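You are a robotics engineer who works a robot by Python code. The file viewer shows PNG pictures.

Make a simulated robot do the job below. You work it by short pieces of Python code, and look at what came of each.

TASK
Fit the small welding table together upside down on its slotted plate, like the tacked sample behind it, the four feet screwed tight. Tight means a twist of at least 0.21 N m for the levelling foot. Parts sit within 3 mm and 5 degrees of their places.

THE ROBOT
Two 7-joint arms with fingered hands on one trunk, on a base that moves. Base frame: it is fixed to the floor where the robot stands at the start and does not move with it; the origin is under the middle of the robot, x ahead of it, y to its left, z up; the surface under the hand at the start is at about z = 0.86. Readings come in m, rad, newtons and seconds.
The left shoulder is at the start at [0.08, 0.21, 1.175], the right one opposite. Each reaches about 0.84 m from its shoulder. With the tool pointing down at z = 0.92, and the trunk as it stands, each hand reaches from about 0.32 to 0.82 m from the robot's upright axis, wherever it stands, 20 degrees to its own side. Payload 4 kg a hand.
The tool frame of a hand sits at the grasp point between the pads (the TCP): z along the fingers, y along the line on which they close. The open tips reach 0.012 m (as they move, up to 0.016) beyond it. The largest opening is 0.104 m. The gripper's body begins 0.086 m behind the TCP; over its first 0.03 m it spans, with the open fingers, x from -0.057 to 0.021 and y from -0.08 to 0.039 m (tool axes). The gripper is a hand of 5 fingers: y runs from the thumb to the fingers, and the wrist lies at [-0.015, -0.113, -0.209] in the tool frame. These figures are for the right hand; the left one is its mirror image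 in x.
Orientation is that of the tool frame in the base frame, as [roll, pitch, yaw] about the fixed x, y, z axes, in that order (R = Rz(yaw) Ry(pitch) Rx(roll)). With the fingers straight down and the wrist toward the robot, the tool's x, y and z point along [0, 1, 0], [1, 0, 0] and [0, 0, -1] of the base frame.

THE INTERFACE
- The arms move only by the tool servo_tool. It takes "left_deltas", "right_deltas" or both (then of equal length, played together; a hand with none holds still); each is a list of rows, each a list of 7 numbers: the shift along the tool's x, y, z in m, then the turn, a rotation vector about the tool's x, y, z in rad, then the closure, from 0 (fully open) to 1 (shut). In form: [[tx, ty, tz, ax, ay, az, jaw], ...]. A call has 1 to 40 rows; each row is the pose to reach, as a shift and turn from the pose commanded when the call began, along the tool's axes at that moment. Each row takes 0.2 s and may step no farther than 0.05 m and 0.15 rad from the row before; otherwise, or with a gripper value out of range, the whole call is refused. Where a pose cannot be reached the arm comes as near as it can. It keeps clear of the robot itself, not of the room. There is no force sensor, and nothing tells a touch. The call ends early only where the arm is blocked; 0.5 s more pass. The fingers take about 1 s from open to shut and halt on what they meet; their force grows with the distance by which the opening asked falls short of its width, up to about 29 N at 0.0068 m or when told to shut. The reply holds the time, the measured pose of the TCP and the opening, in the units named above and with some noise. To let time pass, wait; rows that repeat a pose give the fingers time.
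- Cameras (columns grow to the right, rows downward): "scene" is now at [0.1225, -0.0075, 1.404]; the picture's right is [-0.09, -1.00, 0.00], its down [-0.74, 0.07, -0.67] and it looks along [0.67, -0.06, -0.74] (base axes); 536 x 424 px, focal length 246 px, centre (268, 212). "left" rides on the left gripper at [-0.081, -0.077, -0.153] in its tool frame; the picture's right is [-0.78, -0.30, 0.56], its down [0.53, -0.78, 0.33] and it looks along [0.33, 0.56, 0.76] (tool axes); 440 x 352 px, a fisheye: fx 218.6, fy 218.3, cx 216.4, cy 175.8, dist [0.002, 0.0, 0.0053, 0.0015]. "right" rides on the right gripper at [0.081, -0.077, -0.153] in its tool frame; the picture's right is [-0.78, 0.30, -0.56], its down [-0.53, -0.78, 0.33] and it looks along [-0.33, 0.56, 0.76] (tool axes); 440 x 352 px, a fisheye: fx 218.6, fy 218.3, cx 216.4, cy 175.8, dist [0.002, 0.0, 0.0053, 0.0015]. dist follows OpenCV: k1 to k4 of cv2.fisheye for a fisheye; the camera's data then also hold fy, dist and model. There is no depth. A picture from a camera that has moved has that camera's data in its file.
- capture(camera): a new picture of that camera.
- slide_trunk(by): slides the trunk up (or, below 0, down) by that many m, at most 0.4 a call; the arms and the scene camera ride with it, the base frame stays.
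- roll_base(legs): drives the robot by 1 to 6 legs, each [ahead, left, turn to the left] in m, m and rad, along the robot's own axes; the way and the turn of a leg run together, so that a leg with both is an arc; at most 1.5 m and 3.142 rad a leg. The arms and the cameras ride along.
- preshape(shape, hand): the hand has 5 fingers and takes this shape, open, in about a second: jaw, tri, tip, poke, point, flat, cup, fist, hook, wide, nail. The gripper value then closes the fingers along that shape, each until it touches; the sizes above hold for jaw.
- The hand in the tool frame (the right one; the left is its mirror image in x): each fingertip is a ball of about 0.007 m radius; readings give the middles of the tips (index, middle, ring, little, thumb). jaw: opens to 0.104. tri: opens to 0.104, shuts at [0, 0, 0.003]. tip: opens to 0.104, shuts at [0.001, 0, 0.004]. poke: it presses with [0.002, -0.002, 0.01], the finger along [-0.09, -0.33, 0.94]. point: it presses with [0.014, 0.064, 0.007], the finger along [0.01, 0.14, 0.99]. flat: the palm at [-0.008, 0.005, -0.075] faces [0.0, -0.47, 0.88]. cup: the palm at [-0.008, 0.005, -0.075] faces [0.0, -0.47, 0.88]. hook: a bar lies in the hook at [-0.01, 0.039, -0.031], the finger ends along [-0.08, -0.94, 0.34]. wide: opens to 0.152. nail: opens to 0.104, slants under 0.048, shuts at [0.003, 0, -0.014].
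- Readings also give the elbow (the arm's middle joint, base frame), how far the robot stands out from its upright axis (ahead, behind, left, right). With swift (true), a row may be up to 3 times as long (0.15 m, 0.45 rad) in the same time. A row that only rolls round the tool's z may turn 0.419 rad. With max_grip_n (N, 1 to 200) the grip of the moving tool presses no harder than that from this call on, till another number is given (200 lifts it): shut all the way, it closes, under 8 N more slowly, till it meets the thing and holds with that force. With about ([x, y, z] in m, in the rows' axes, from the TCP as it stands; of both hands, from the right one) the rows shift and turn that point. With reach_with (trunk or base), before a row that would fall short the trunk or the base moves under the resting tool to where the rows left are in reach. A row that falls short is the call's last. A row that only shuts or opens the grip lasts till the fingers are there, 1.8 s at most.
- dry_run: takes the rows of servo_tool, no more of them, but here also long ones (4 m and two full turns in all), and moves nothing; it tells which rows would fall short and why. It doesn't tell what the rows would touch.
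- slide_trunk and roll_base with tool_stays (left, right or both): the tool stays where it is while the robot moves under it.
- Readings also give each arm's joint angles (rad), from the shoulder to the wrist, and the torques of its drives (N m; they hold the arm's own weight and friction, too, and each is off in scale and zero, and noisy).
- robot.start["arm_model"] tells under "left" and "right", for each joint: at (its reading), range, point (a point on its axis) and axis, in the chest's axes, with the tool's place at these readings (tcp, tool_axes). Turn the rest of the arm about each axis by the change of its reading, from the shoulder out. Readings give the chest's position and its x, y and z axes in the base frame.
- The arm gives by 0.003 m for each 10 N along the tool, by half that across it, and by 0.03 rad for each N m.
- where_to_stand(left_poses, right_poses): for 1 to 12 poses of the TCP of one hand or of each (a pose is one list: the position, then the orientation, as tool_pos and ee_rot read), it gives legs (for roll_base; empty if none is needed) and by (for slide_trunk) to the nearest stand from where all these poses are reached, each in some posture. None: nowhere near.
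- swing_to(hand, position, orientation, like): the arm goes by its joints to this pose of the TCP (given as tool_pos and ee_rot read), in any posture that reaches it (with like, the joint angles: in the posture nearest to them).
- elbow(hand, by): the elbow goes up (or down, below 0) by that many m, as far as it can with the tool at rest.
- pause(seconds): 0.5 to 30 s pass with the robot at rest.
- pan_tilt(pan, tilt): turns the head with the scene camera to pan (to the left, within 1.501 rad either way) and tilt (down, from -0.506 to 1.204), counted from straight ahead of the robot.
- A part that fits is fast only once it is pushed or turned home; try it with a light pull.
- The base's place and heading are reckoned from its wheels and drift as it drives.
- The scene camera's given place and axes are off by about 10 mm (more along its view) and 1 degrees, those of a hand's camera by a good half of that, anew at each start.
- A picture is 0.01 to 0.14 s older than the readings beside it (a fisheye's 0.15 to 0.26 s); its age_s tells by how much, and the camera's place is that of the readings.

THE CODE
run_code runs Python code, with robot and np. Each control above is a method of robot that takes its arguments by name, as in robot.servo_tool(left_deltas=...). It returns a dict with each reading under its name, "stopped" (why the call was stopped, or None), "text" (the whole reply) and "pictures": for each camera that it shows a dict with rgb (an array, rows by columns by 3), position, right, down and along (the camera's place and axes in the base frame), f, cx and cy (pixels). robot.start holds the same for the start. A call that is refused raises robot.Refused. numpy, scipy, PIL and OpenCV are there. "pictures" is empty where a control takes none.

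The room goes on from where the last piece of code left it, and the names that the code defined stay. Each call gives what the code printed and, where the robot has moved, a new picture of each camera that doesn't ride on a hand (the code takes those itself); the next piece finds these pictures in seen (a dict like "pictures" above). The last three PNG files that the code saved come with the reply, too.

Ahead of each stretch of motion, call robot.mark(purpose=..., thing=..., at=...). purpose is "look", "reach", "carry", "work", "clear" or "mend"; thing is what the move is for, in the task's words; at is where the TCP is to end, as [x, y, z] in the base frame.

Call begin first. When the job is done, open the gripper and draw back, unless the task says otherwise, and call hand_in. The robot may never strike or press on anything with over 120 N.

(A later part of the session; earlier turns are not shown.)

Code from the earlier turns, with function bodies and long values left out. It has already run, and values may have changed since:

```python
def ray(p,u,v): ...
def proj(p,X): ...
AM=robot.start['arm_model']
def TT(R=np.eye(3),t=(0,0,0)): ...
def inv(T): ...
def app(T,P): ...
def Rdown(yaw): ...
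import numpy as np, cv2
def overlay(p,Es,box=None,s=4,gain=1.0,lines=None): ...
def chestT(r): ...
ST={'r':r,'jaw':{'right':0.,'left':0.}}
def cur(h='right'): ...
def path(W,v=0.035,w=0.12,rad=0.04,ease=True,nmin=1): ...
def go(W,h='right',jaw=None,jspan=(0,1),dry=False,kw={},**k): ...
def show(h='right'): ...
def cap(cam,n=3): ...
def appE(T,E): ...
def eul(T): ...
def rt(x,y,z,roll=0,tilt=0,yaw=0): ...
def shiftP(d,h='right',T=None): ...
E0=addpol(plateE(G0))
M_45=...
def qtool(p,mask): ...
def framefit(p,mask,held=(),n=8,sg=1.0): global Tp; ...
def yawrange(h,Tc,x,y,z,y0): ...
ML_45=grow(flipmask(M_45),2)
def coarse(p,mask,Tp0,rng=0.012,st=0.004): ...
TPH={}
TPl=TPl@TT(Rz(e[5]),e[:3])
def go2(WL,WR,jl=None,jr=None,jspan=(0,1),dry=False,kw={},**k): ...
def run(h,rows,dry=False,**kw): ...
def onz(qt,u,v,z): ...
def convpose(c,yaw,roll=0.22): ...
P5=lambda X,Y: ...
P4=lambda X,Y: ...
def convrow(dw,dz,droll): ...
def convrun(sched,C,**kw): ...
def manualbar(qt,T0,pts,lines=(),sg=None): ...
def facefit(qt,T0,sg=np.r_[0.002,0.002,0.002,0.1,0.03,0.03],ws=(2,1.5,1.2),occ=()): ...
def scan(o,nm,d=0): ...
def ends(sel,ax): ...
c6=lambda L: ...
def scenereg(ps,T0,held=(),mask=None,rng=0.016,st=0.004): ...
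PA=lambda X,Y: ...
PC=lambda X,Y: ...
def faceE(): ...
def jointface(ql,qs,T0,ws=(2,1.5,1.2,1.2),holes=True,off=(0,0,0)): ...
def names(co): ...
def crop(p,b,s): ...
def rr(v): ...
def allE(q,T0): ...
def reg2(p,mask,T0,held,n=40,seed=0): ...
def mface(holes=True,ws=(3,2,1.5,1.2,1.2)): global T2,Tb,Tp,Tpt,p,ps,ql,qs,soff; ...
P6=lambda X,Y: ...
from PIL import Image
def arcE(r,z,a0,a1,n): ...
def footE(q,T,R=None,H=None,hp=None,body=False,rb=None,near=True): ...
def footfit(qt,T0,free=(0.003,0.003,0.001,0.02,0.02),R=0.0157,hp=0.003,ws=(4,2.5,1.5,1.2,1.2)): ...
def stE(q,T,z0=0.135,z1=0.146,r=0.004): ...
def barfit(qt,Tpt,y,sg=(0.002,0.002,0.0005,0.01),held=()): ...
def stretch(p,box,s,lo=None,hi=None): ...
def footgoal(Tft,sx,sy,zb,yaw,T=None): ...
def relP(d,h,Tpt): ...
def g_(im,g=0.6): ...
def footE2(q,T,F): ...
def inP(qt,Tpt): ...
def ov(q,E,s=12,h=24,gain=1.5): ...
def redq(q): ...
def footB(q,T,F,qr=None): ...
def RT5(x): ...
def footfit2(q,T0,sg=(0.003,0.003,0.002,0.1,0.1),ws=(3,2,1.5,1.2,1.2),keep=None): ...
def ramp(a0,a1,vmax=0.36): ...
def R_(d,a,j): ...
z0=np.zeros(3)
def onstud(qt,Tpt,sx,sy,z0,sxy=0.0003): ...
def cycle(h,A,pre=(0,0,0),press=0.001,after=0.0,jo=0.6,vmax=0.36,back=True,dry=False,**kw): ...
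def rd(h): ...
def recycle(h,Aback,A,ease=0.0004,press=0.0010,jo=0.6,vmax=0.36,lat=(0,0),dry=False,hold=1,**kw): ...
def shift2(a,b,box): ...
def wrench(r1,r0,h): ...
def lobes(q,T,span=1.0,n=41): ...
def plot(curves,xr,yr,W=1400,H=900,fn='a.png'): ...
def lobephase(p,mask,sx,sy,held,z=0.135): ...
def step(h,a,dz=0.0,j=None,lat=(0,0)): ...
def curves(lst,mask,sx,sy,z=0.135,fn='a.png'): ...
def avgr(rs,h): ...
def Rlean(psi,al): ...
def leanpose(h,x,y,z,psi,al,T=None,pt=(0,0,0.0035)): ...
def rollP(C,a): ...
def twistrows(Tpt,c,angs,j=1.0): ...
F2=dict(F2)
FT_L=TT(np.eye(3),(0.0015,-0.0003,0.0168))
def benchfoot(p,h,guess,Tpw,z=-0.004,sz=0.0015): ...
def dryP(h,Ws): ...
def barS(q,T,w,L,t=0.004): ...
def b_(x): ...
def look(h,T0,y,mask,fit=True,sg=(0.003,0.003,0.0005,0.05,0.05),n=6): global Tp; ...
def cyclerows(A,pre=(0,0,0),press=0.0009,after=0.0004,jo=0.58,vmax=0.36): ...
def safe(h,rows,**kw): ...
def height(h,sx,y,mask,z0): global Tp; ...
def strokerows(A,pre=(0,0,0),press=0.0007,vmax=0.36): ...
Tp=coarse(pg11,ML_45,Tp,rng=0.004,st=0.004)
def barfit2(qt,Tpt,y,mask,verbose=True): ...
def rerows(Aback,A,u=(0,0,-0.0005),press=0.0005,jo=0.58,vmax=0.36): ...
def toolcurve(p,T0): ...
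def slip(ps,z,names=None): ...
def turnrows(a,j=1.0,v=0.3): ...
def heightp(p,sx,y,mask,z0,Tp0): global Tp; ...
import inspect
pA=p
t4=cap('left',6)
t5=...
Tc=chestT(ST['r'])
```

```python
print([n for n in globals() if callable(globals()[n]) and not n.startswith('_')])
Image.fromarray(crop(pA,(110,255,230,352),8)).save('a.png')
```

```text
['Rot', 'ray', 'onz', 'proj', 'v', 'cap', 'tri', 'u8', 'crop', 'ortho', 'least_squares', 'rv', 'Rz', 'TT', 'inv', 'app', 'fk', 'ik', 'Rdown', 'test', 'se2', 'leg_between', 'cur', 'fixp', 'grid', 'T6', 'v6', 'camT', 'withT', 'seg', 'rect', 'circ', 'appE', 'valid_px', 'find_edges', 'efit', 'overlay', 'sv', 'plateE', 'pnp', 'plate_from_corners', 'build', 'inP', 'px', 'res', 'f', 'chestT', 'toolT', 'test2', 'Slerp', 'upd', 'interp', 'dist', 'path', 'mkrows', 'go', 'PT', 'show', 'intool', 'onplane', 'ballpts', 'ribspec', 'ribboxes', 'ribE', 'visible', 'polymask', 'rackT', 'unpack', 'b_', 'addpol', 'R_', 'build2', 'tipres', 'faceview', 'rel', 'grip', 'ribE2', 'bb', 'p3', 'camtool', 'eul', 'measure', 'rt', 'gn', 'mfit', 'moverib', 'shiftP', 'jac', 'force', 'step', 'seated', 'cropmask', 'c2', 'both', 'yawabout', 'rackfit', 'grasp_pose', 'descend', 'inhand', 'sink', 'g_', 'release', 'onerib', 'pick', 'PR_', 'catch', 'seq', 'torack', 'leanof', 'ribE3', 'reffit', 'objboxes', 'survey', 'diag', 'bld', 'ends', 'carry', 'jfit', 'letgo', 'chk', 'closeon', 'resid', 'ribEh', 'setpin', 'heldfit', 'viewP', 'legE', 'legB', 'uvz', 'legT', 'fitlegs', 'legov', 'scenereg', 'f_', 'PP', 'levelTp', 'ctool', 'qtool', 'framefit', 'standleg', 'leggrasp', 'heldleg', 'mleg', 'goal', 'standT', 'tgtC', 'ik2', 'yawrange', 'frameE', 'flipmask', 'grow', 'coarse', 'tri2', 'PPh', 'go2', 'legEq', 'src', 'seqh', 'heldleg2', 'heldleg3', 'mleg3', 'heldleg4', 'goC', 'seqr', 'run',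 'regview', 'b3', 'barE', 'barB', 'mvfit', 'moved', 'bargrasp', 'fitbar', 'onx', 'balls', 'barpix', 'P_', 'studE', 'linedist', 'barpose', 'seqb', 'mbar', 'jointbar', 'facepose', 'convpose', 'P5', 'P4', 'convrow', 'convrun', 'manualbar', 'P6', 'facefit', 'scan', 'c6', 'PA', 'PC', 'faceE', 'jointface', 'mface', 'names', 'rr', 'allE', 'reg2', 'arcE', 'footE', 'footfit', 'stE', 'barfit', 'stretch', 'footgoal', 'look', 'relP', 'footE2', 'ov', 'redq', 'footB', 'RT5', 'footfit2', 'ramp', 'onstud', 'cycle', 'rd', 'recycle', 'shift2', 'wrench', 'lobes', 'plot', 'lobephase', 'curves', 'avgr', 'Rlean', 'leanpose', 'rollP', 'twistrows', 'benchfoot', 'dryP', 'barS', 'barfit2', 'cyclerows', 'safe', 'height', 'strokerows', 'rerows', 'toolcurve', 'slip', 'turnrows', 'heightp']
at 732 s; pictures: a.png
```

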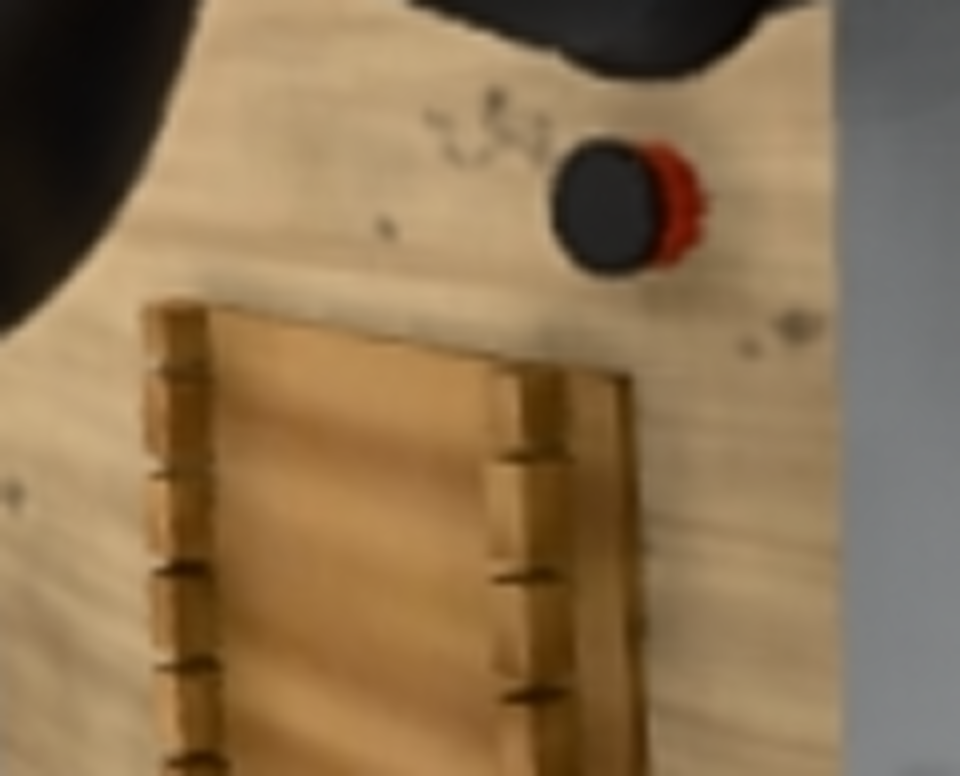

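```python
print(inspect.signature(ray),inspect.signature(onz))
Tsave=Tp.copy()
qt,Tpt,Ev=framefit(pA,ML_45);q=inP(qt,Tpt);Tp=Tsave
def PZ(q,u,v,z):
    d=ray(q,u,v) if len(inspect.signature(ray).parameters)==3 else ray(q,(u,v))
    if isinstance(d,tuple): d=d[1]
    o=np.array(q['position']);d=np.array(d).ravel();return o+d*(z-o[2])/d[2]
for nm,(u,v),z in [('foot top',(606,207),0.0144),('board corner',(633,375),0.0),('comb near top',(490,368),0.02),('comb near top2',(522,368),0.02),('comb base',(570,370),0.002),('comb2',(145,305),0.02)]:
    print(nm,(PZ(q,110+(u+0.5)/8-0.5,255+(v+0.5)/8-0.5,z)*1000).round(0))
```

```text
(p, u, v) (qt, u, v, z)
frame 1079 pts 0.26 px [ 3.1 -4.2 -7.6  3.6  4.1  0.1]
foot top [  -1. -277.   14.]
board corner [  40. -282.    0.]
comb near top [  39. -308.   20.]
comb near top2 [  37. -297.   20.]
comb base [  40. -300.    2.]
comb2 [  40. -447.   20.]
at 732 s; pictures: none, as the robot has not moved
```

```python
FT_R=FT_L.copy();FT_R[0,3]*=-1
TpL=Tp.copy()
TpR=TPl@rt(0.005,-0.002,0.0)
CL=cur('left');CR=cur('right')
WL=[shiftP((0,0,0.06),'left'),TpL@TT(Rdown(-1.9),(-0.01,0.03,0.235)),TpL@TT(Rdown(-1.5),(0.045,0.215,0.21))]
WR=[footgoal(FT_R,-0.001,-0.277,-0.0045+0.06,0.4,TpR)]
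print(go(WL,'left',jaw=0.58,dry=True)[:400]);print(go(WR,'right',jaw=0.58,dry=True)[:400])
print(len(path([CL]+WL)),len(path([CR]+WR)))
print(np.array(ST['r']['right_fingertips'])*1000)
```

```text
every row is in reach
left fingertips at the last pose, as now bent (base frame): [[0.766, -0.35, 1.065], [0.748, -0.348, 1.065], [0.727, -0.385, 1.124], [0.716, -0.385, 1.131], [0.75, -0.412, 1.066]]
every row is in reach
right fingertips at the last pose, as now bent (base frame): [[0.862, 0.076, 0.937], [0.859, 0.092, 0.937], [0.89, 0.116, 0.996], [0.888, 0.127, 1.004], [0.918, 0.097, 0.938]]
14 8
[[  8.2  29.1   3.9]
 [ -7.7  28.9   4.3]
 [-24.8  -7.1 -55.1]
 [-36.7  -8.9 -61.1]
 [  0.8 -30.4   3.4]]
at 732 s; pictures: scene
```

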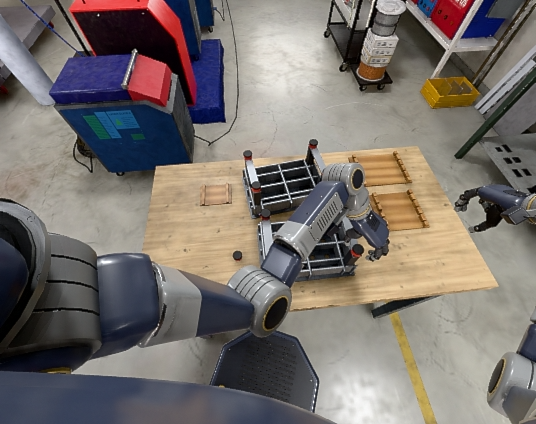

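```python
robot.mark(purpose='reach',thing='levelling foot',at=[float(x) for x in footgoal(FT_R,-0.001,-0.277,-0.0045,0.4,TpR)[:3,3]])
res=go2(WL,WR,0.58,0.58);print(res['stopped']);show('left');show('right')
p=cap('right',6);f0=p
Tp=TpR.copy()
x,q=benchfoot(p,'right',(-0.001,-0.277),Tp,z=-0.0045,sz=0.003)
Image.fromarray(p['rgb'].astype(np.uint8)).resize((880,704)).save('a.png')
uv=proj(q,np.array([[x[0],x[1],0.01]]))[0];bx=(int(uv[0])-35,int(uv[1])-35,int(uv[0])+35,int(uv[1])+35)
Image.fromarray(overlay(q,[footE2(q,rt(*x),F2)],bx,10,1.3)).save('b.png')
```

```text
None
left P: [ 53.1 208.2 199.9] rpy [ -0.69  -0.49 -86.24] open 44.3 q [-0.47  0.38  1.04  1.73  0.36 -1.96 -1.51] tau [ 0.6  7.5 -1.   5.4  0.8 -0.   0.2] elbow [-0.21  0.25  0.29] t 735.9
right P: [   2.3 -277.2   71.7] rpy [-0.06 -0.03 22.91] open 42.2 q [ 0.72  0.57 -0.74  0.96  0.95 -1.06 -1.12] tau [ 0.4 10.7  0.2  6.9  0.6  0.4  0. ] elbow [-0.36 -0.19  0.31] t 735.9
64 pts 0.28 px
foot [  -0.5 -277.    -2.4] [0.4 0.2 0.8]
at 736 s; pictures: scene, a.png, b.png
```

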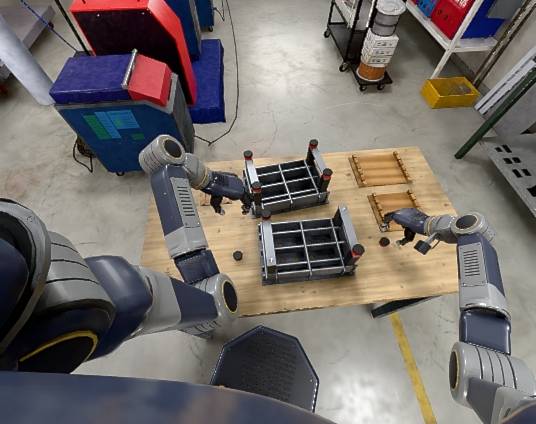

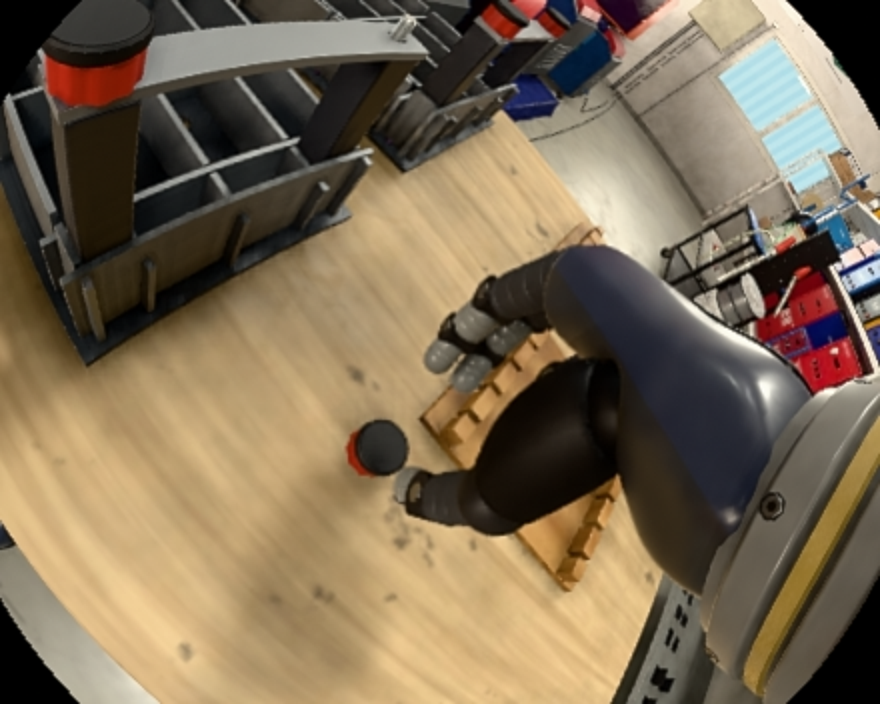

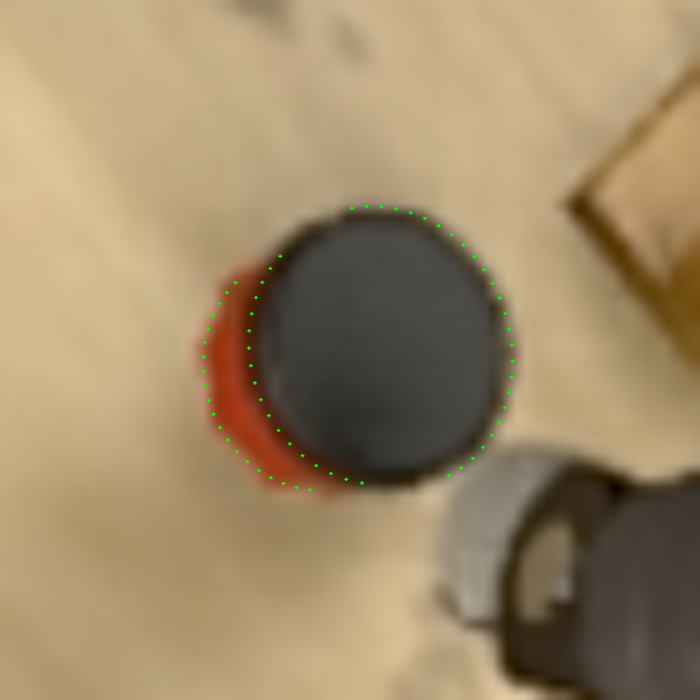

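```python
Tp=coarse(f0,M_45,TpR,0.008,0.004)
qt,Tpt,Ev=framefit(f0,M_45)
x,q=benchfoot(f0,'right',(-0.001,-0.277),Tp,z=-0.0045,sz=0.003)
x2,q=benchfoot(f0,'right',(-0.001,-0.277),Tp,z=-0.0045,sz=0.0005)
print('foot in tool',(app(Tpt,x)*1000).round(1),(app(Tpt,x2)*1000).round(1),'tool in P',eul(inv(Tpt)))
Image.fromarray(overlay(qt,[appE(Tpt,E0),footE2(qt,Tpt@rt(-0.07,-0.12,0.1337),F2)],(0,0,220,200),5,1.3)).save('a.png')
```

```text
coarse 869 199 0.22
frame 776 pts 0.21 px [ 5.3  0.4  2.1  1.5  0.1 -1.4]
64 pts 0.29 px
foot [  -0.5 -279.5   -4. ] [0.4 0.2 0.8]
64 pts 0.27 px
foot [  -0.3 -279.5   -4.4] [0.2 0.1 0.4]
foot in tool [-3.2  1.4 75.3] [-3.3  1.5 75.6] tool in P [   -2.9  -277.     71.3    -1.5  3141.2 -1170. ]
at 736 s; pictures: a.png
```

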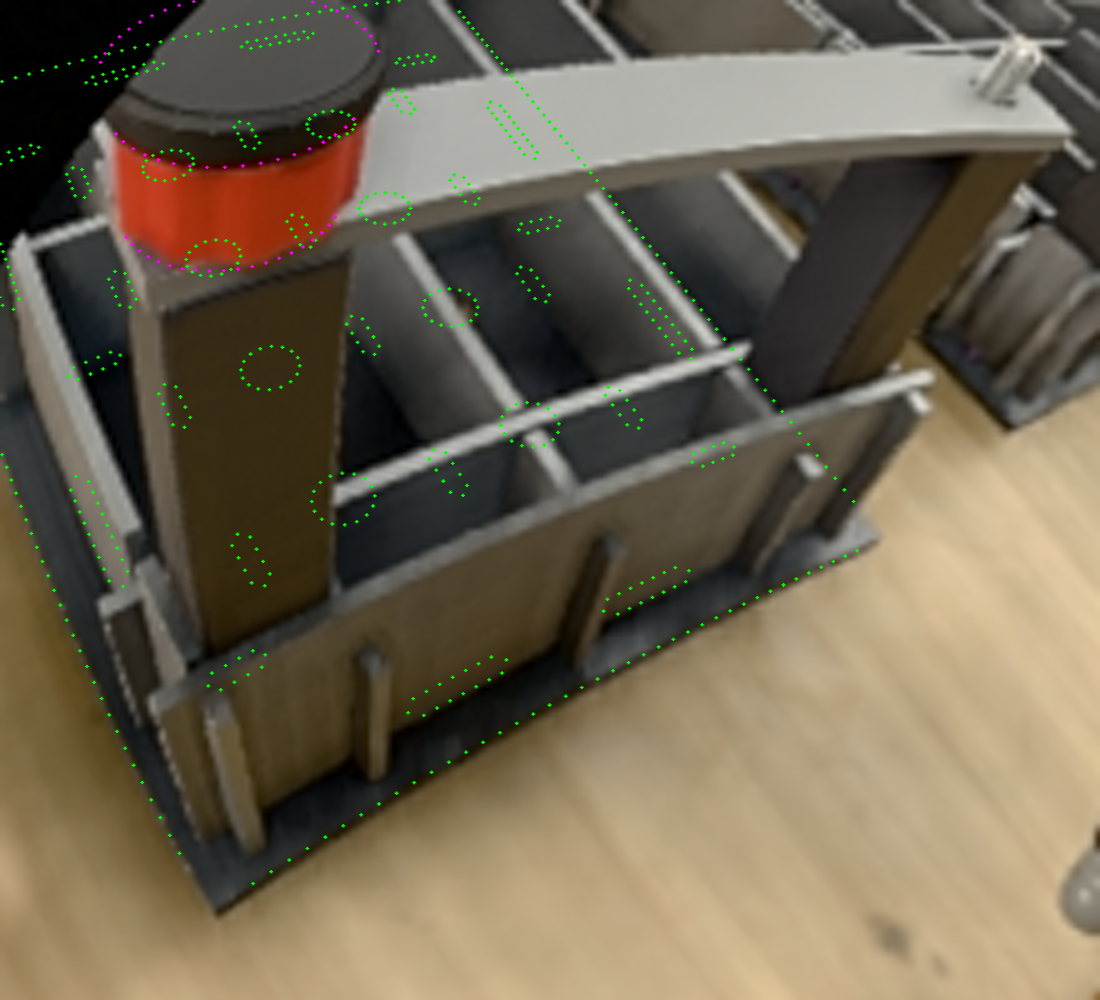

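```python
FT_R=FT_L.copy();FT_R[:3,3]=[-0.0008,-0.0003,0.0168]
G=footgoal(FT_R,x2[0],x2[1],x2[2],0.4)
print(go([G],'right',jaw=0.58,dry=True)[:30])
go([TT(t=(0,0,0.02))@G,G],'right',jaw=0.58,v=0.025,rad=0.015)
p=cap('right',4);qt,Tpt,Ev=framefit(p,M_45);qt['mask']=None
Tf=footfit2(qt,Tpt@rt(*x2),(0.003,0.003,0.001,0.01,0.01))[0];print('foot in tool',(Tf[:3,3]*1000).round(1),'tool in P',eul(inv(Tpt))[:3])
rd('right')
Image.fromarray(overlay(qt,[footE2(qt,Tf,F2)],(150,165,270,275),7,1.3)).save('b.png')
```

```text
every row is in reach
right fi
frame 625 pts 0.20 px [ 5.6 -0.4  0.7  2.1  1.6  2.5]
foot in tool [-1.8  0.4 17.8] tool in P [  -2.1 -277.9   14. ]
tips [[8.2, 29.1, 3.9], [-7.7, 28.9, 4.3], [0.8, -30.4, 3.4]] tau [0.63, 10.55, 0.26, 6.74, 0.62, 0.13, 0.04] w 0.0422
at 737 s; pictures: scene, b.png
```

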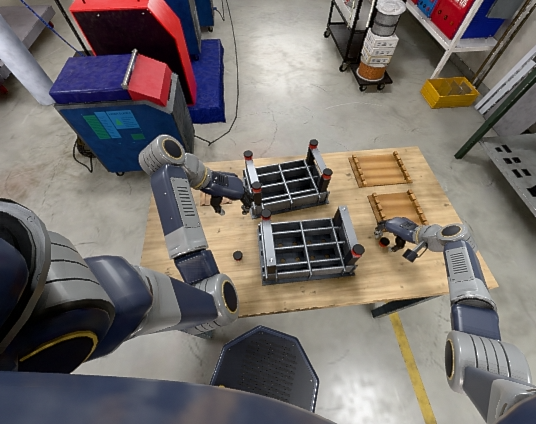

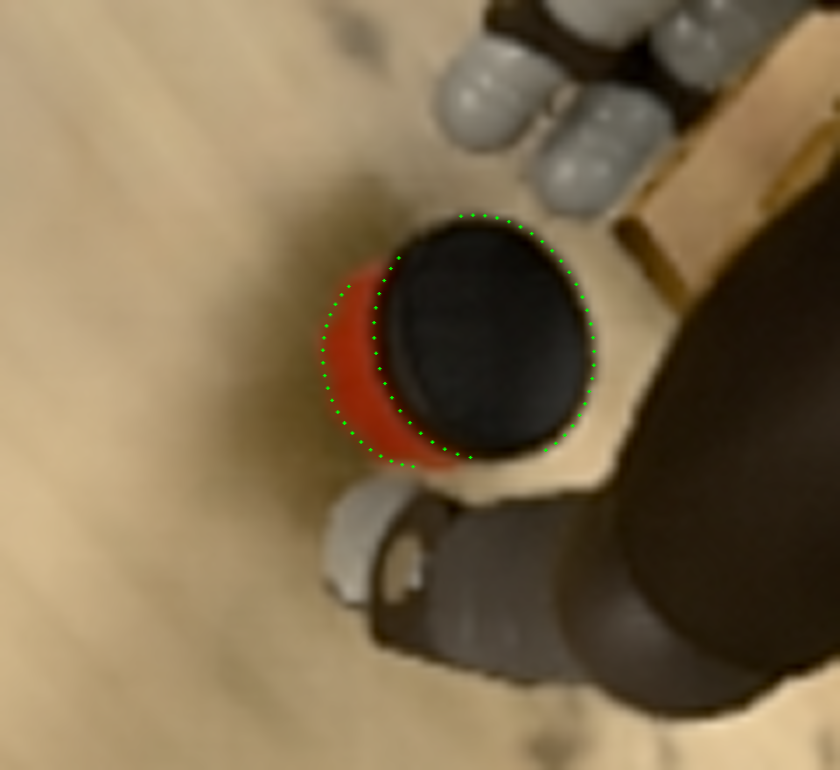

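```python
u=(-0.0007,0.0005,0.0009)
run('right',[R_(u,0,0.62),R_(u,0,1.0),R_(u,0,1.0)],max_grip_n=12)
rd('right')
p=cap('right',4);qt,Tpt,Ev=framefit(p,M_45);qt['mask']=None
Tf=footfit2(qt,Tf,(0.003,0.003,0.001,0.05,0.05))[0];print('foot in tool',(Tf[:3,3]*1000).round(1),Tf[:3,2].round(3),'tool in P',eul(inv(Tpt))[:3])
Image.fromarray(overlay(qt,[footE2(qt,Tf,F2)],(150,165,270,275),7,1.3)).save('b.png')
```

```text
tips [[9.7, 15.0, 4.5], [-8.4, 20.6, 3.9], [-0.1, -22.1, 2.8]] tau [0.26, 10.68, -0.42, 6.35, 0.53, 0.07, 0.05] w 0.0253
frame 613 pts 0.21 px [ 3.4 -0.1  2.4  4.   3.   2.6]
foot in tool [-1.  -2.7 17.4] [ 0.011 -0.05  -0.999] tool in P [  -1.  -278.6   13.1]
at 739 s; pictures: scene, b.png
```

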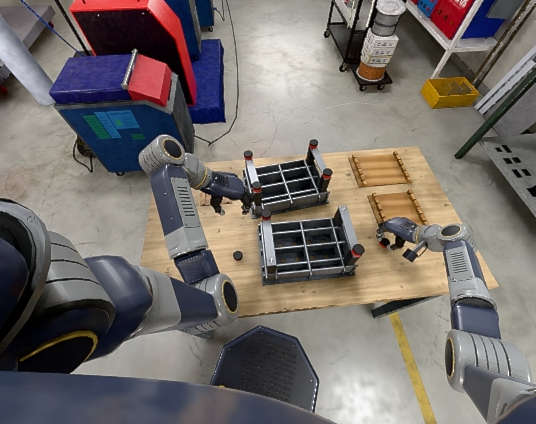

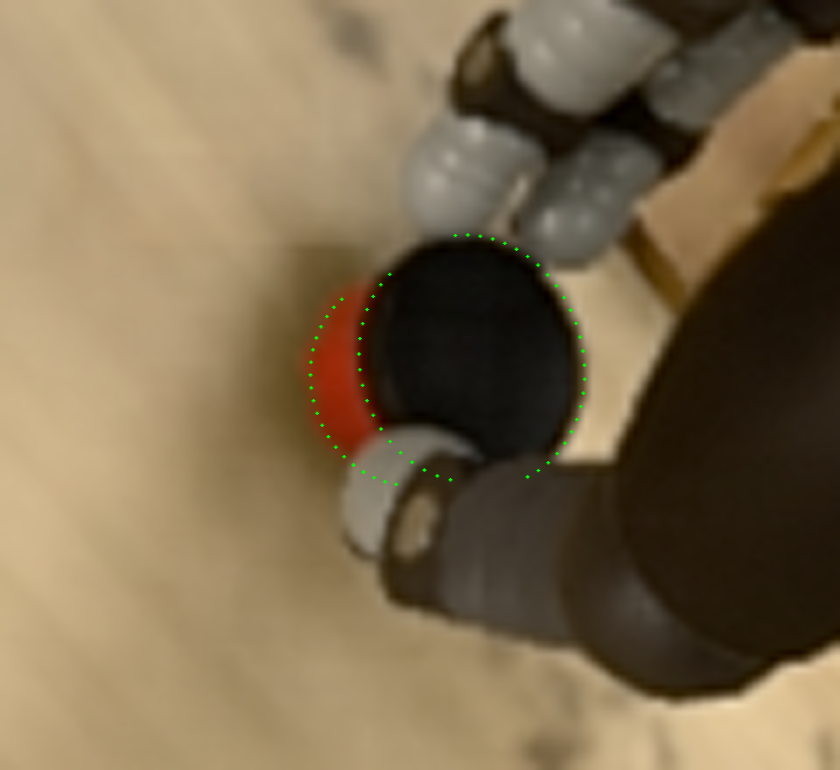

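```python
r=robot.capture(camera='right');print(r.keys());print(np.array(r.get('right_fingertips',ST['r']['right_fingertips']))*1000)
p=cap('right',4);qt,Tpt,Ev=framefit(p,M_45);qt['mask']=None
Tf=footfit2(qt,Tf,(0.003,0.003,0.001,0.05,0.05))[0];print('foot in tool',(Tf[:3,3]*1000).round(1),Tf[:3,2].round(3),'tool in P',eul(inv(Tpt))[:3])
Image.fromarray(overlay(qt,[footE2(qt,Tf,F2)],(150,165,270,275),7,1.3)).save('b.png')
```

```text
dict_keys(['stopped', 'text', 'taken', 'pictures'])
[[  9.7  15.    4.5]
 [ -8.4  20.6   3.9]
 [-24.9  -7.4 -57.1]
 [-36.7  -7.8 -62.4]
 [ -0.1 -22.1   2.8]]
frame 610 pts 0.21 px [ 3.3 -0.2  2.6  5.1  3.9  3.3]
foot in tool [-0.9 -2.6 17.3] [ 0.003 -0.057 -0.998] tool in P [  -1.1 -278.5   13.1]
at 739 s; pictures: b.png
```

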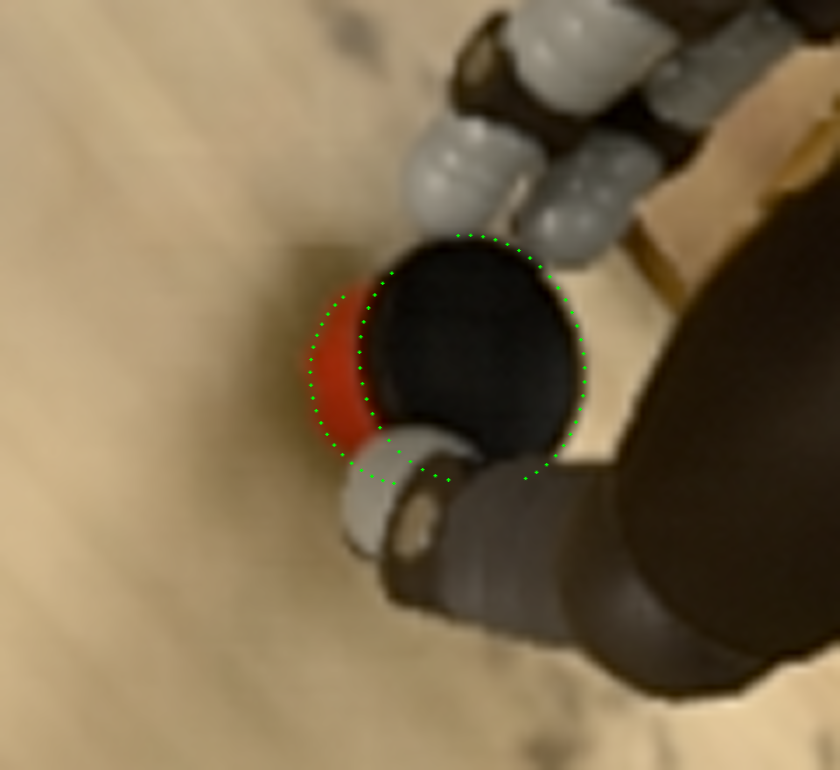

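```python
robot.mark(purpose='mend',thing='levelling foot',at=[float(x) for x in cur('right')[:3,3]])
u=(-0.0012,-0.0012,0.0)
run('right',[R_(z0,0,0.63),R_(u,0,0.63),R_(u,0,0.63),R_(u,0,1.0),R_(u,0,1.0)],max_grip_n=12)
rd('right')
p=cap('right',4);qt,Tpt,Ev=framefit(p,M_45);qt['mask']=None
Tf=footfit2(qt,Tf,(0.003,0.003,0.001,0.05,0.05))[0];print('foot in tool',(Tf[:3,3]*1000).round(1),Tf[:3,2].round(3),'tool in P',eul(inv(Tpt))[:3])
Image.fromarray(overlay(qt,[footE2(qt,Tf,F2)],(150,165,270,275),7,1.3)).save('b.png')
```

```text
tips [[9.1, 16.0, 3.8], [-8.5, 20.2, 4.3], [0.1, -20.7, 3.0]] tau [0.48, 10.96, -0.61, 5.59, 0.59, 0.08, 0.01] w 0.024
frame 592 pts 0.19 px [ 5.7 -0.2  2.6  6.3  3.5  5.5]
foot in tool [ 0.4 -0.2 17.6] [ 0.006 -0.059 -0.998] tool in P [  -1.6 -280.4   13.3]
at 741 s; pictures: scene, b.png
```

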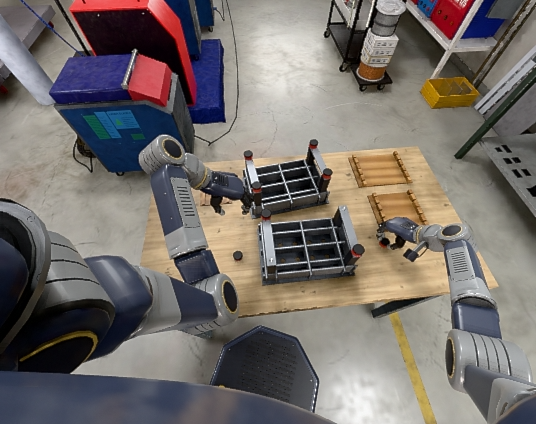

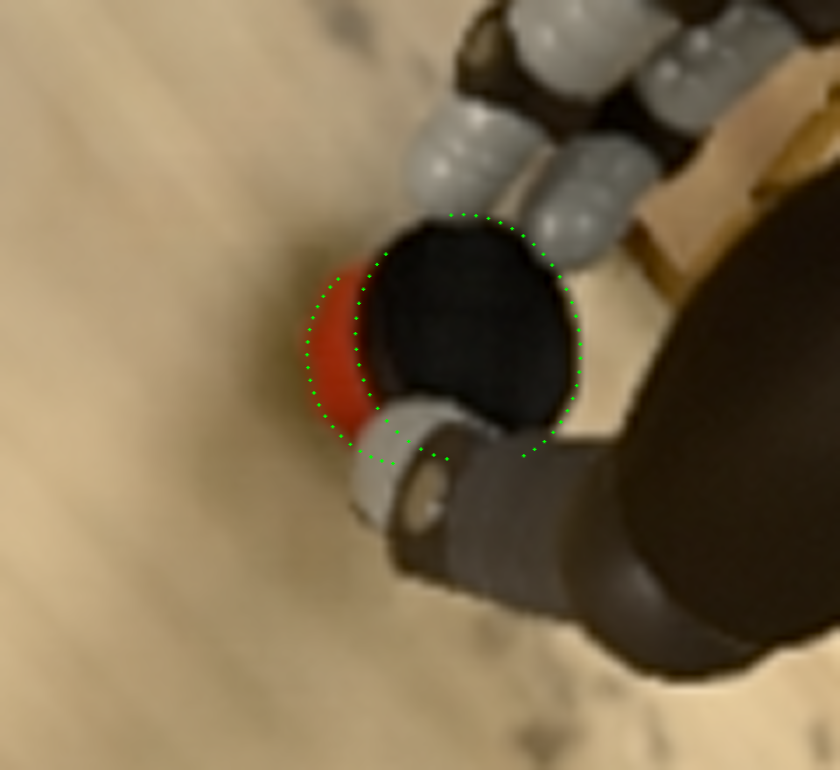

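```python
FT_R=FT_L.copy();FT_R[:3,3]=[0.0002,-0.0005,0.0173]
TpR=TPl@rt(0.006,-0.001,0.002)
G=footgoal(FT_R,0.07,-0.12,0.175,1.5,TpR)
W=[shiftP((0,0,0.05)),TpR@TT(Rdown(0.9),(0.025,-0.225,0.19)),TpR@TT(Rdown(1.35),(0.06,-0.14,0.202)),G]
t=go(W,'right',dry=True,w=0.14);print(t[:200])
robot.mark(purpose='carry',thing='levelling foot',at=[float(x) for x in footgoal(FT_R,0.07,-0.12,0.14,1.5,TpR)[:3,3]])
if t.startswith('every'):
    res=go(W,'right',w=0.14);show('right');rd('right')
    p=cap('right',6);Tp=coarse(p,M_45,TpR,0.008,0.004)
    p,qt,Tpt,TB,Tf=look('right',Tf,-0.12,M_45)
    Image.fromarray(p['rgb'].astype(np.uint8)).resize((880,704)).save('a.png')
```

```text
every row is in reach
right fingertips at the last pose, as now bent (base frame): [[0.793, -0.07, 1.058], [0.774, -0.069, 1.058], [0.765, -0.039, 1.121], [0.756, -0.035, 1.127], [0.793, -0.032, 1.059
right P: [  77.4 -120.3  194.5] rpy [ 0.23  0.26 85.88] open 0.0 q [ 0.2   1.02 -0.8   0.65  1.3  -1.57 -1.66] tau [ 0.7 14.   1.2  5.   0.9 -0.1  0. ] elbow [-0.22 -0.2   0.41] t 744.5
tips [[8.8, 2.6, 4.2], [-9.0, 4.1, 2.6], [-0.3, -2.4, 1.6]] tau [0.7, 13.96, 1.2, 4.98, 0.87, -0.08, 0.04] w 0.0
coarse 1978 465 0.31
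frame 1795 pts 0.25 px [-1.  -1.1  0.7 -3.7  3.2  3.1]
bar [ -0.4   0.5  -0.2 -10. ] [0.2 0.1 0.3 2. ] holes [[69.6, -120.2, 133.9], [-70.4, -118.8, 133.9]]
foot in tool [ 1.4 -1.3 17.7] [ 0.014 -0.054 -0.998] in P [  74.1 -119.6  174.9] axis [-0.016 -0.054  0.998] tool in P [  75.6 -118.4  192.5] [ 0.002 -0.001  1.   ]
at 745 s; pictures: scene, b.png, a.png
```

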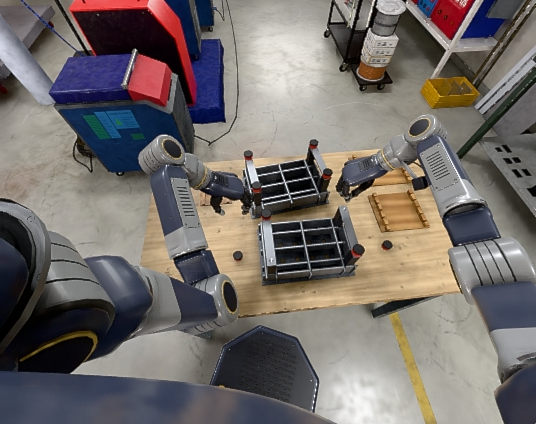

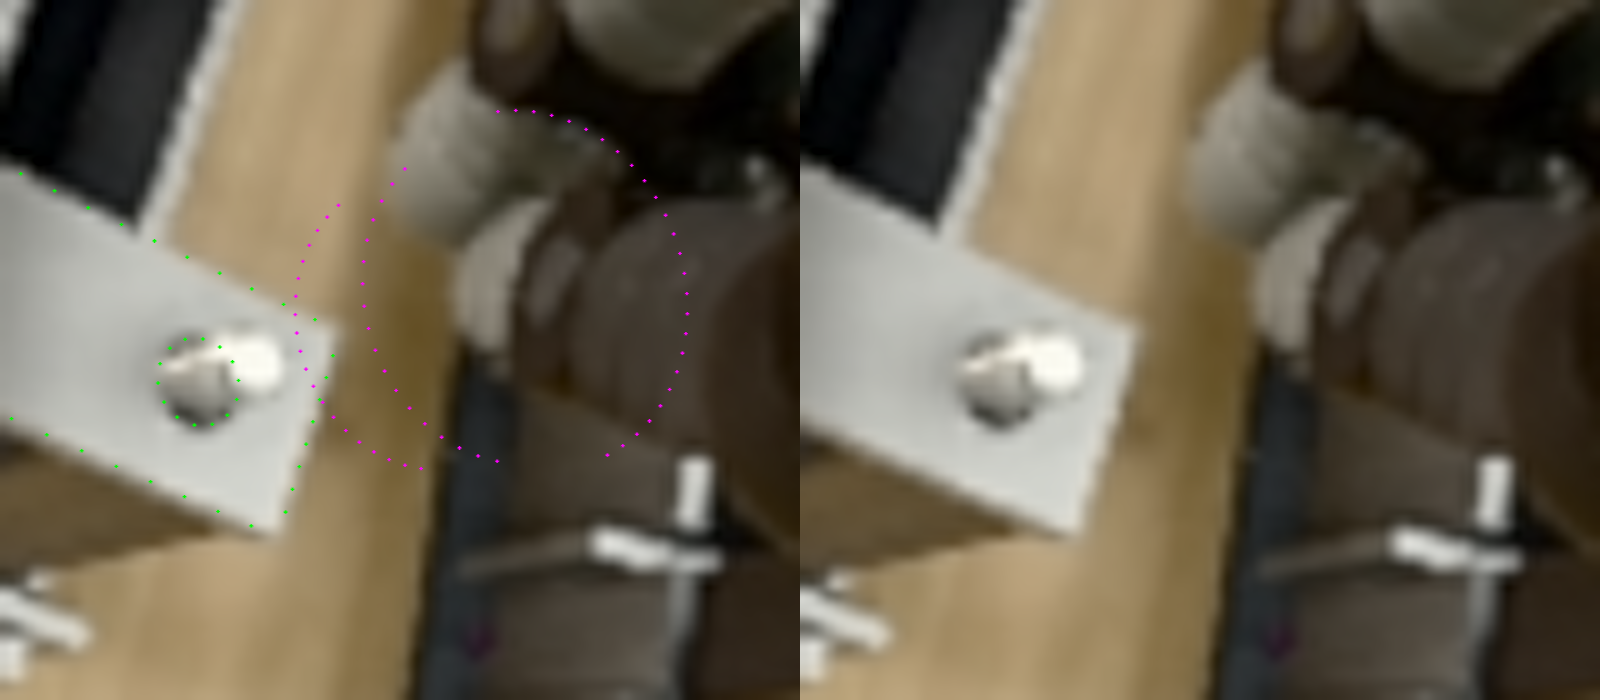

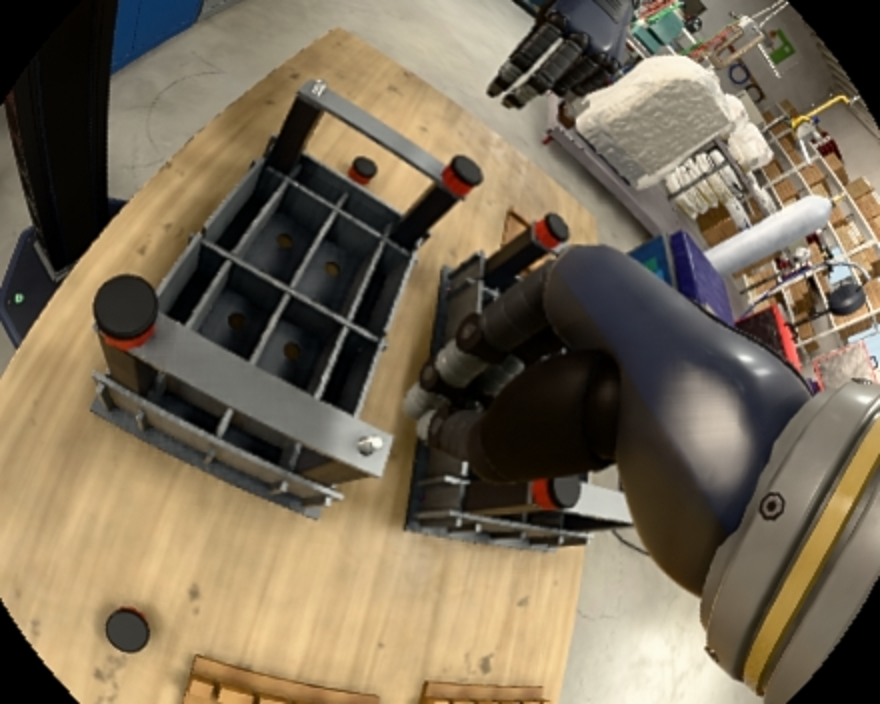

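```python
pE=p
q=inP(qt,Tpt);g=PZ(q,63.5,315,0.0144);print(g)
x3,q=benchfoot(pE,'right',g[:2],Tp,z=-0.0045,sz=0.0007)
uv=proj(q,np.array([[x3[0],x3[1],0.01]]))[0];bx=(int(uv[0])-30,int(uv[1])-30,int(uv[0])+30,int(uv[1])+30)
Image.fromarray(overlay(q,[footE2(q,rt(*x3),F2)],bx,10,1.3)).save('b.png')
Image.fromarray(crop(seen['scene'],(360,220,420,270),12)).save('a.png')
print(ST['r']['text'][:1500])
```

```text
[-0.0119 -0.2833  0.0144]
64 pts 0.26 px
foot [ -12.2 -284.1   -4.6] [0.1 0.3 0.7]
time: 744.5
left_tool_pos: [0.754, -0.3796, 1.0694]
left_ee_rot: [3.13, 0.013, 3.031]
left_gripper_width: 0.0443
left_shape: tri
left_fingertips: [[-0.0071, 0.0292, 0.0038], [0.0084, 0.0295, 0.0042], [0.0249, -0.0066, -0.0541], [0.0366, -0.0081, -0.0623], [-0.0001, -0.0302, 0.0029]]
left_joint angles: [-0.466, 0.375, 1.037, 1.731, 0.365, -1.967, -1.508]
left_joint torques: [0.83, 7.98, -1.13, 4.74, 0.73, -0.11, 0.09]
left_elbow: [1.002, -0.4623, 1.1615]
right_tool_pos: [0.7876, -0.0514, 1.0639]
right_ee_rot: [-3.137, -0.004, -0.248]
right_gripper_width: 0.0
right_shape: tri
right_fingertips: [[0.0088, 0.0026, 0.0042], [-0.009, 0.0041, 0.0026], [-0.0246, -0.005, -0.0651], [-0.0371, -0.0055, -0.07], [-0.0003, -0.0024, 0.0016]]
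right_joint angles: [0.199, 1.021, -0.798, 0.649, 1.299, -1.567, -1.655]
right_joint torques: [0.7, 13.96, 1.2, 4.98, 0.87, -0.08, 0.04]
right_elbow: [1.0941, -0.0217, 1.2765]
right joints allow a turn about the tool's z of: [4.014, -0.349]
trunk travel left (down, up): [-0.819, 0.021]
robot x, y, heading: [1.215, -0.4272, 2.578]
stands out: [0.659, 0.27, 0.383, 0.344]
chest position: [1.2136, -0.4214, 1.4434]
chest axes: [[-0.8454, 0.534, -0.0027], [-0.5341, -0.8455, 0.0001], [-0.0022, 0.0016, 1.0]]
head pan, tilt: [0.298, 1.019]
at 745 s; pictures: b.png, a.png
```

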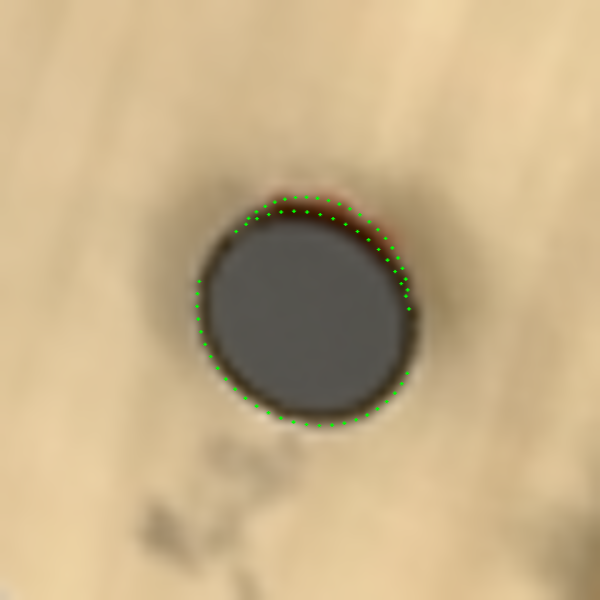

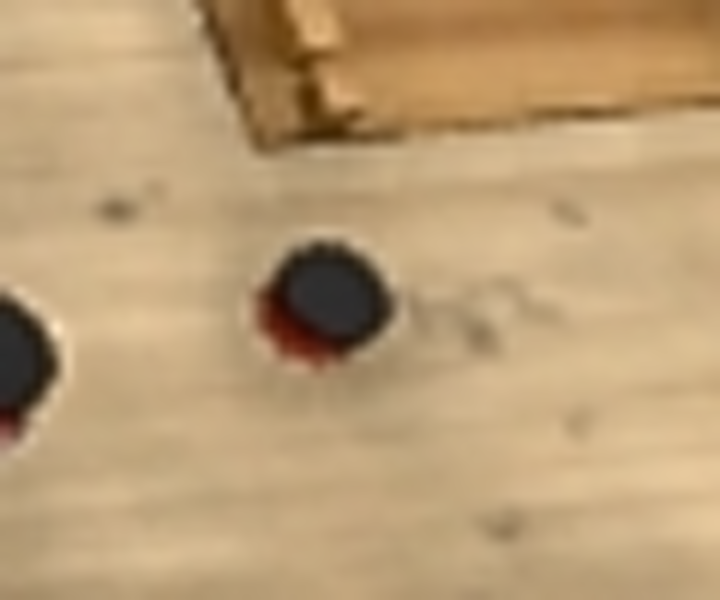

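```python
def tipov(p,tips,box,s=10,extra=[]):
    q=qtool(p,None);q['mask']=None;Es=[]
    o=np.array(q['position'])
    for c in tips:
        d=c-o;d/=np.linalg.norm(d);a=np.cross(d,[0,0,1.]);a/=np.linalg.norm(a);b=np.cross(d,a);t=np.linspace(0,2*np.pi,30)
        P=c+0.007*(np.cos(t)[:,None]*a+np.sin(t)[:,None]*b);Es.append(np.c_[P,P*0+[0,0,1]])
    im=crop(p,box,s).copy()
    for E in Es+extra:
        uv=proj(q,E[:,:3])
        for u,v_ in uv: cv2.circle(im,(int((u-box[0]+0.5)*s),int((v_-box[1]+0.5)*s)),1,(0,255,0),-1)
    return im
a=tipov(f0,np.array([[8.2,29.1,3.9],[-7.7,28.9,4.3],[0.8,-30.4,3.4]])/1000,(180,150,270,275),7)
b=tipov(t5,np.array([[-9.1,18.7,3.4],[9.6,16.0,3.8],[-7.6,-19.3,2.7]])/1000,(175,150,265,275),7)
c=tipov(t4,np.array([[-9.1,18.7,3.4],[10.3,19.3,4.4],[-0.1,-19.9,3.5]])/1000,(175,150,265,275),7)
Image.fromarray(np.hstack([a,b,c])).save('a.png')
```

```text
at 745 s; pictures: a.png
```

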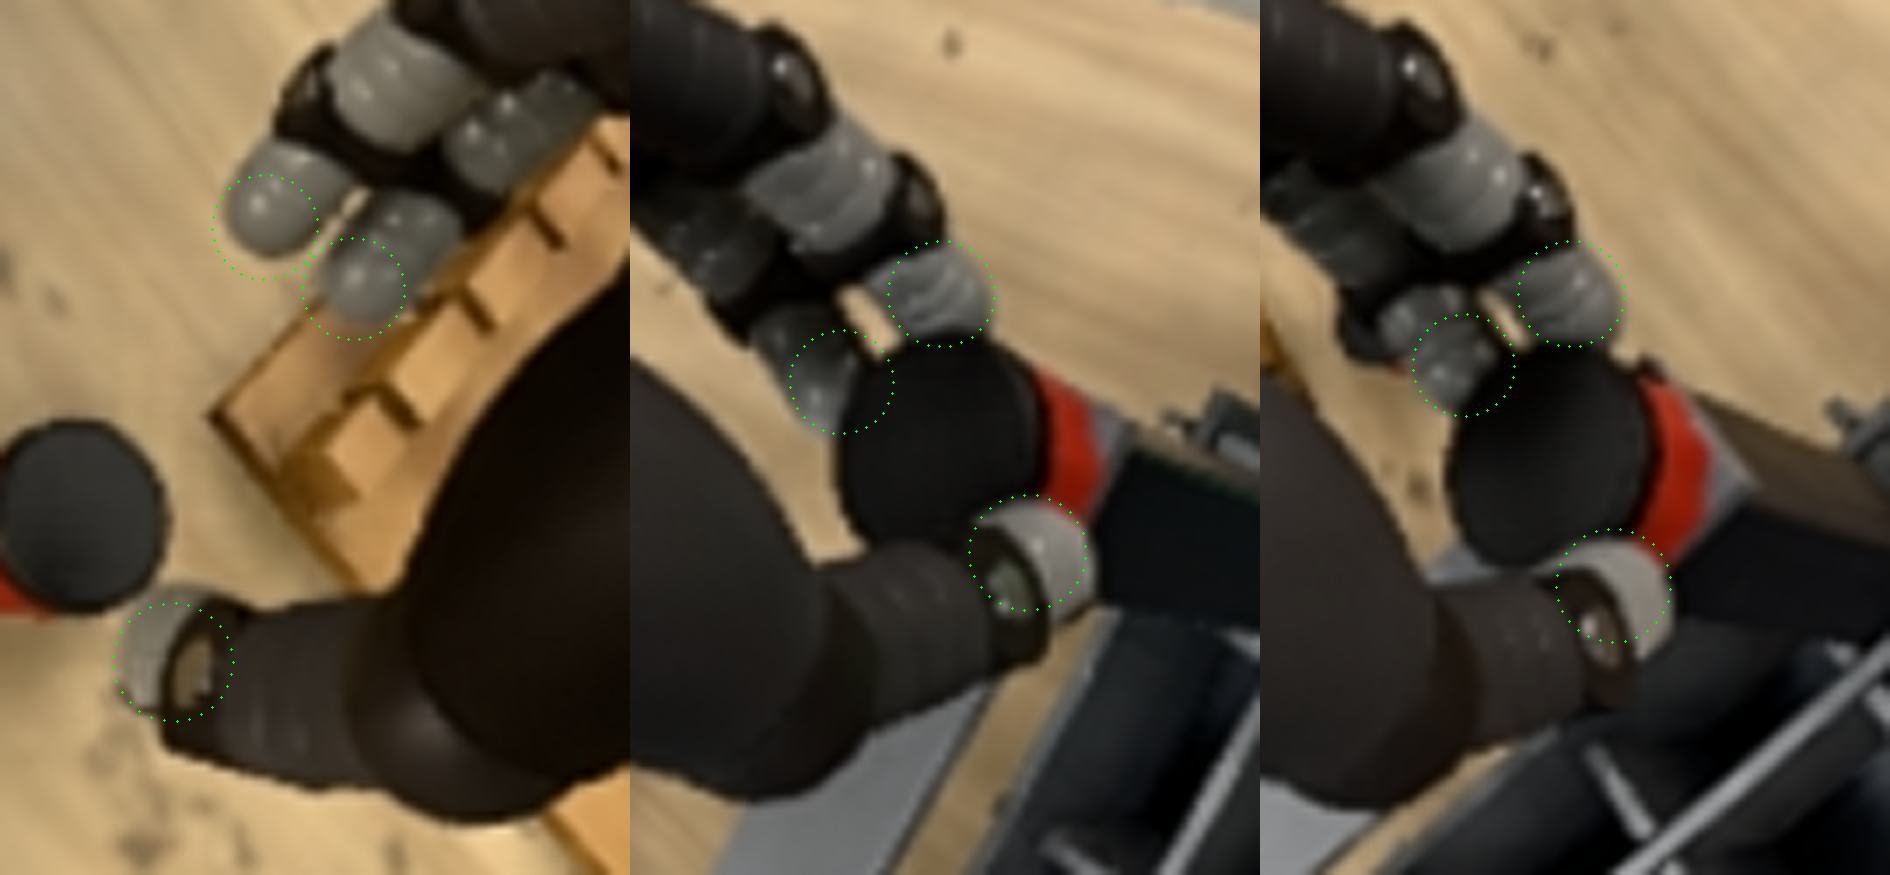

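```python
TpFR=Tp.copy()
TpB=TPl@rt(0.0055,-0.0003,0.0018,0.004,0.003,0.003)
FT_R=FT_L.copy();FT_R[:3,3]=[0.0002,-0.0005,0.0153]
G=footgoal(FT_R,x3[0],x3[1],-0.0045+0.004,0.3,TpB)
W=[TpB@TT(Rdown(0.95),(0.025,-0.225,0.19)),TT(t=(0,0,0.06))@G,G]
t=go(W,'right',jaw=0.58,jspan=(0,0.5),dry=True,w=0.14);print(t[:60])
robot.mark(purpose='mend',thing='levelling foot',at=[float(x) for x in G[:3,3]])
if t.startswith('every'):
    go(W,'right',jaw=0.58,jspan=(0,0.5),w=0.14);rd('right')
    Tp=TpB.copy();p=cap('right',6);Tp=coarse(p,M_45,TpB,0.004,0.004);qt,Tpt,Ev=framefit(p,M_45);qt['mask']=None
    Tf=footfit2(qt,Tpt@rt(x3[0],x3[1],-0.0045),(0.004,0.004,0.001,0.01,0.01),ws=(5,3,2,1.5,1.2))[0];print('foot in tool',(Tf[:3,3]*1000).round(1),'tool in P',eul(inv(Tpt)))
    Image.fromarray(overlay(qt,[footE2(qt,Tf,F2)],(150,165,270,275),7,1.3)).save('b.png')
```

```text
every row is in reach
right fingertips at the last pose, as 
off target (tool axes) [ 0.0009 -0.0006  0.0021 -0.0001  0.0033 -0.0059]
tips [[9.0, 27.7, 3.5], [-9.1, 29.2, 4.7], [-0.1, -29.8, 2.9]] tau [1.02, 10.41, -0.24, 6.43, 0.63, 0.22, 0.09] w 0.0433
coarse 650 143 0.2
frame 597 pts 0.20 px [ 5.  -0.7  1.3  3.9  1.1  1.8]
foot in tool [-1.3 -1.5 16. ] tool in P [  -12.1  -282.3    12.5    -1.8 -3137.3 -1263.4]
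at 747 s; pictures: scene, b.png
```

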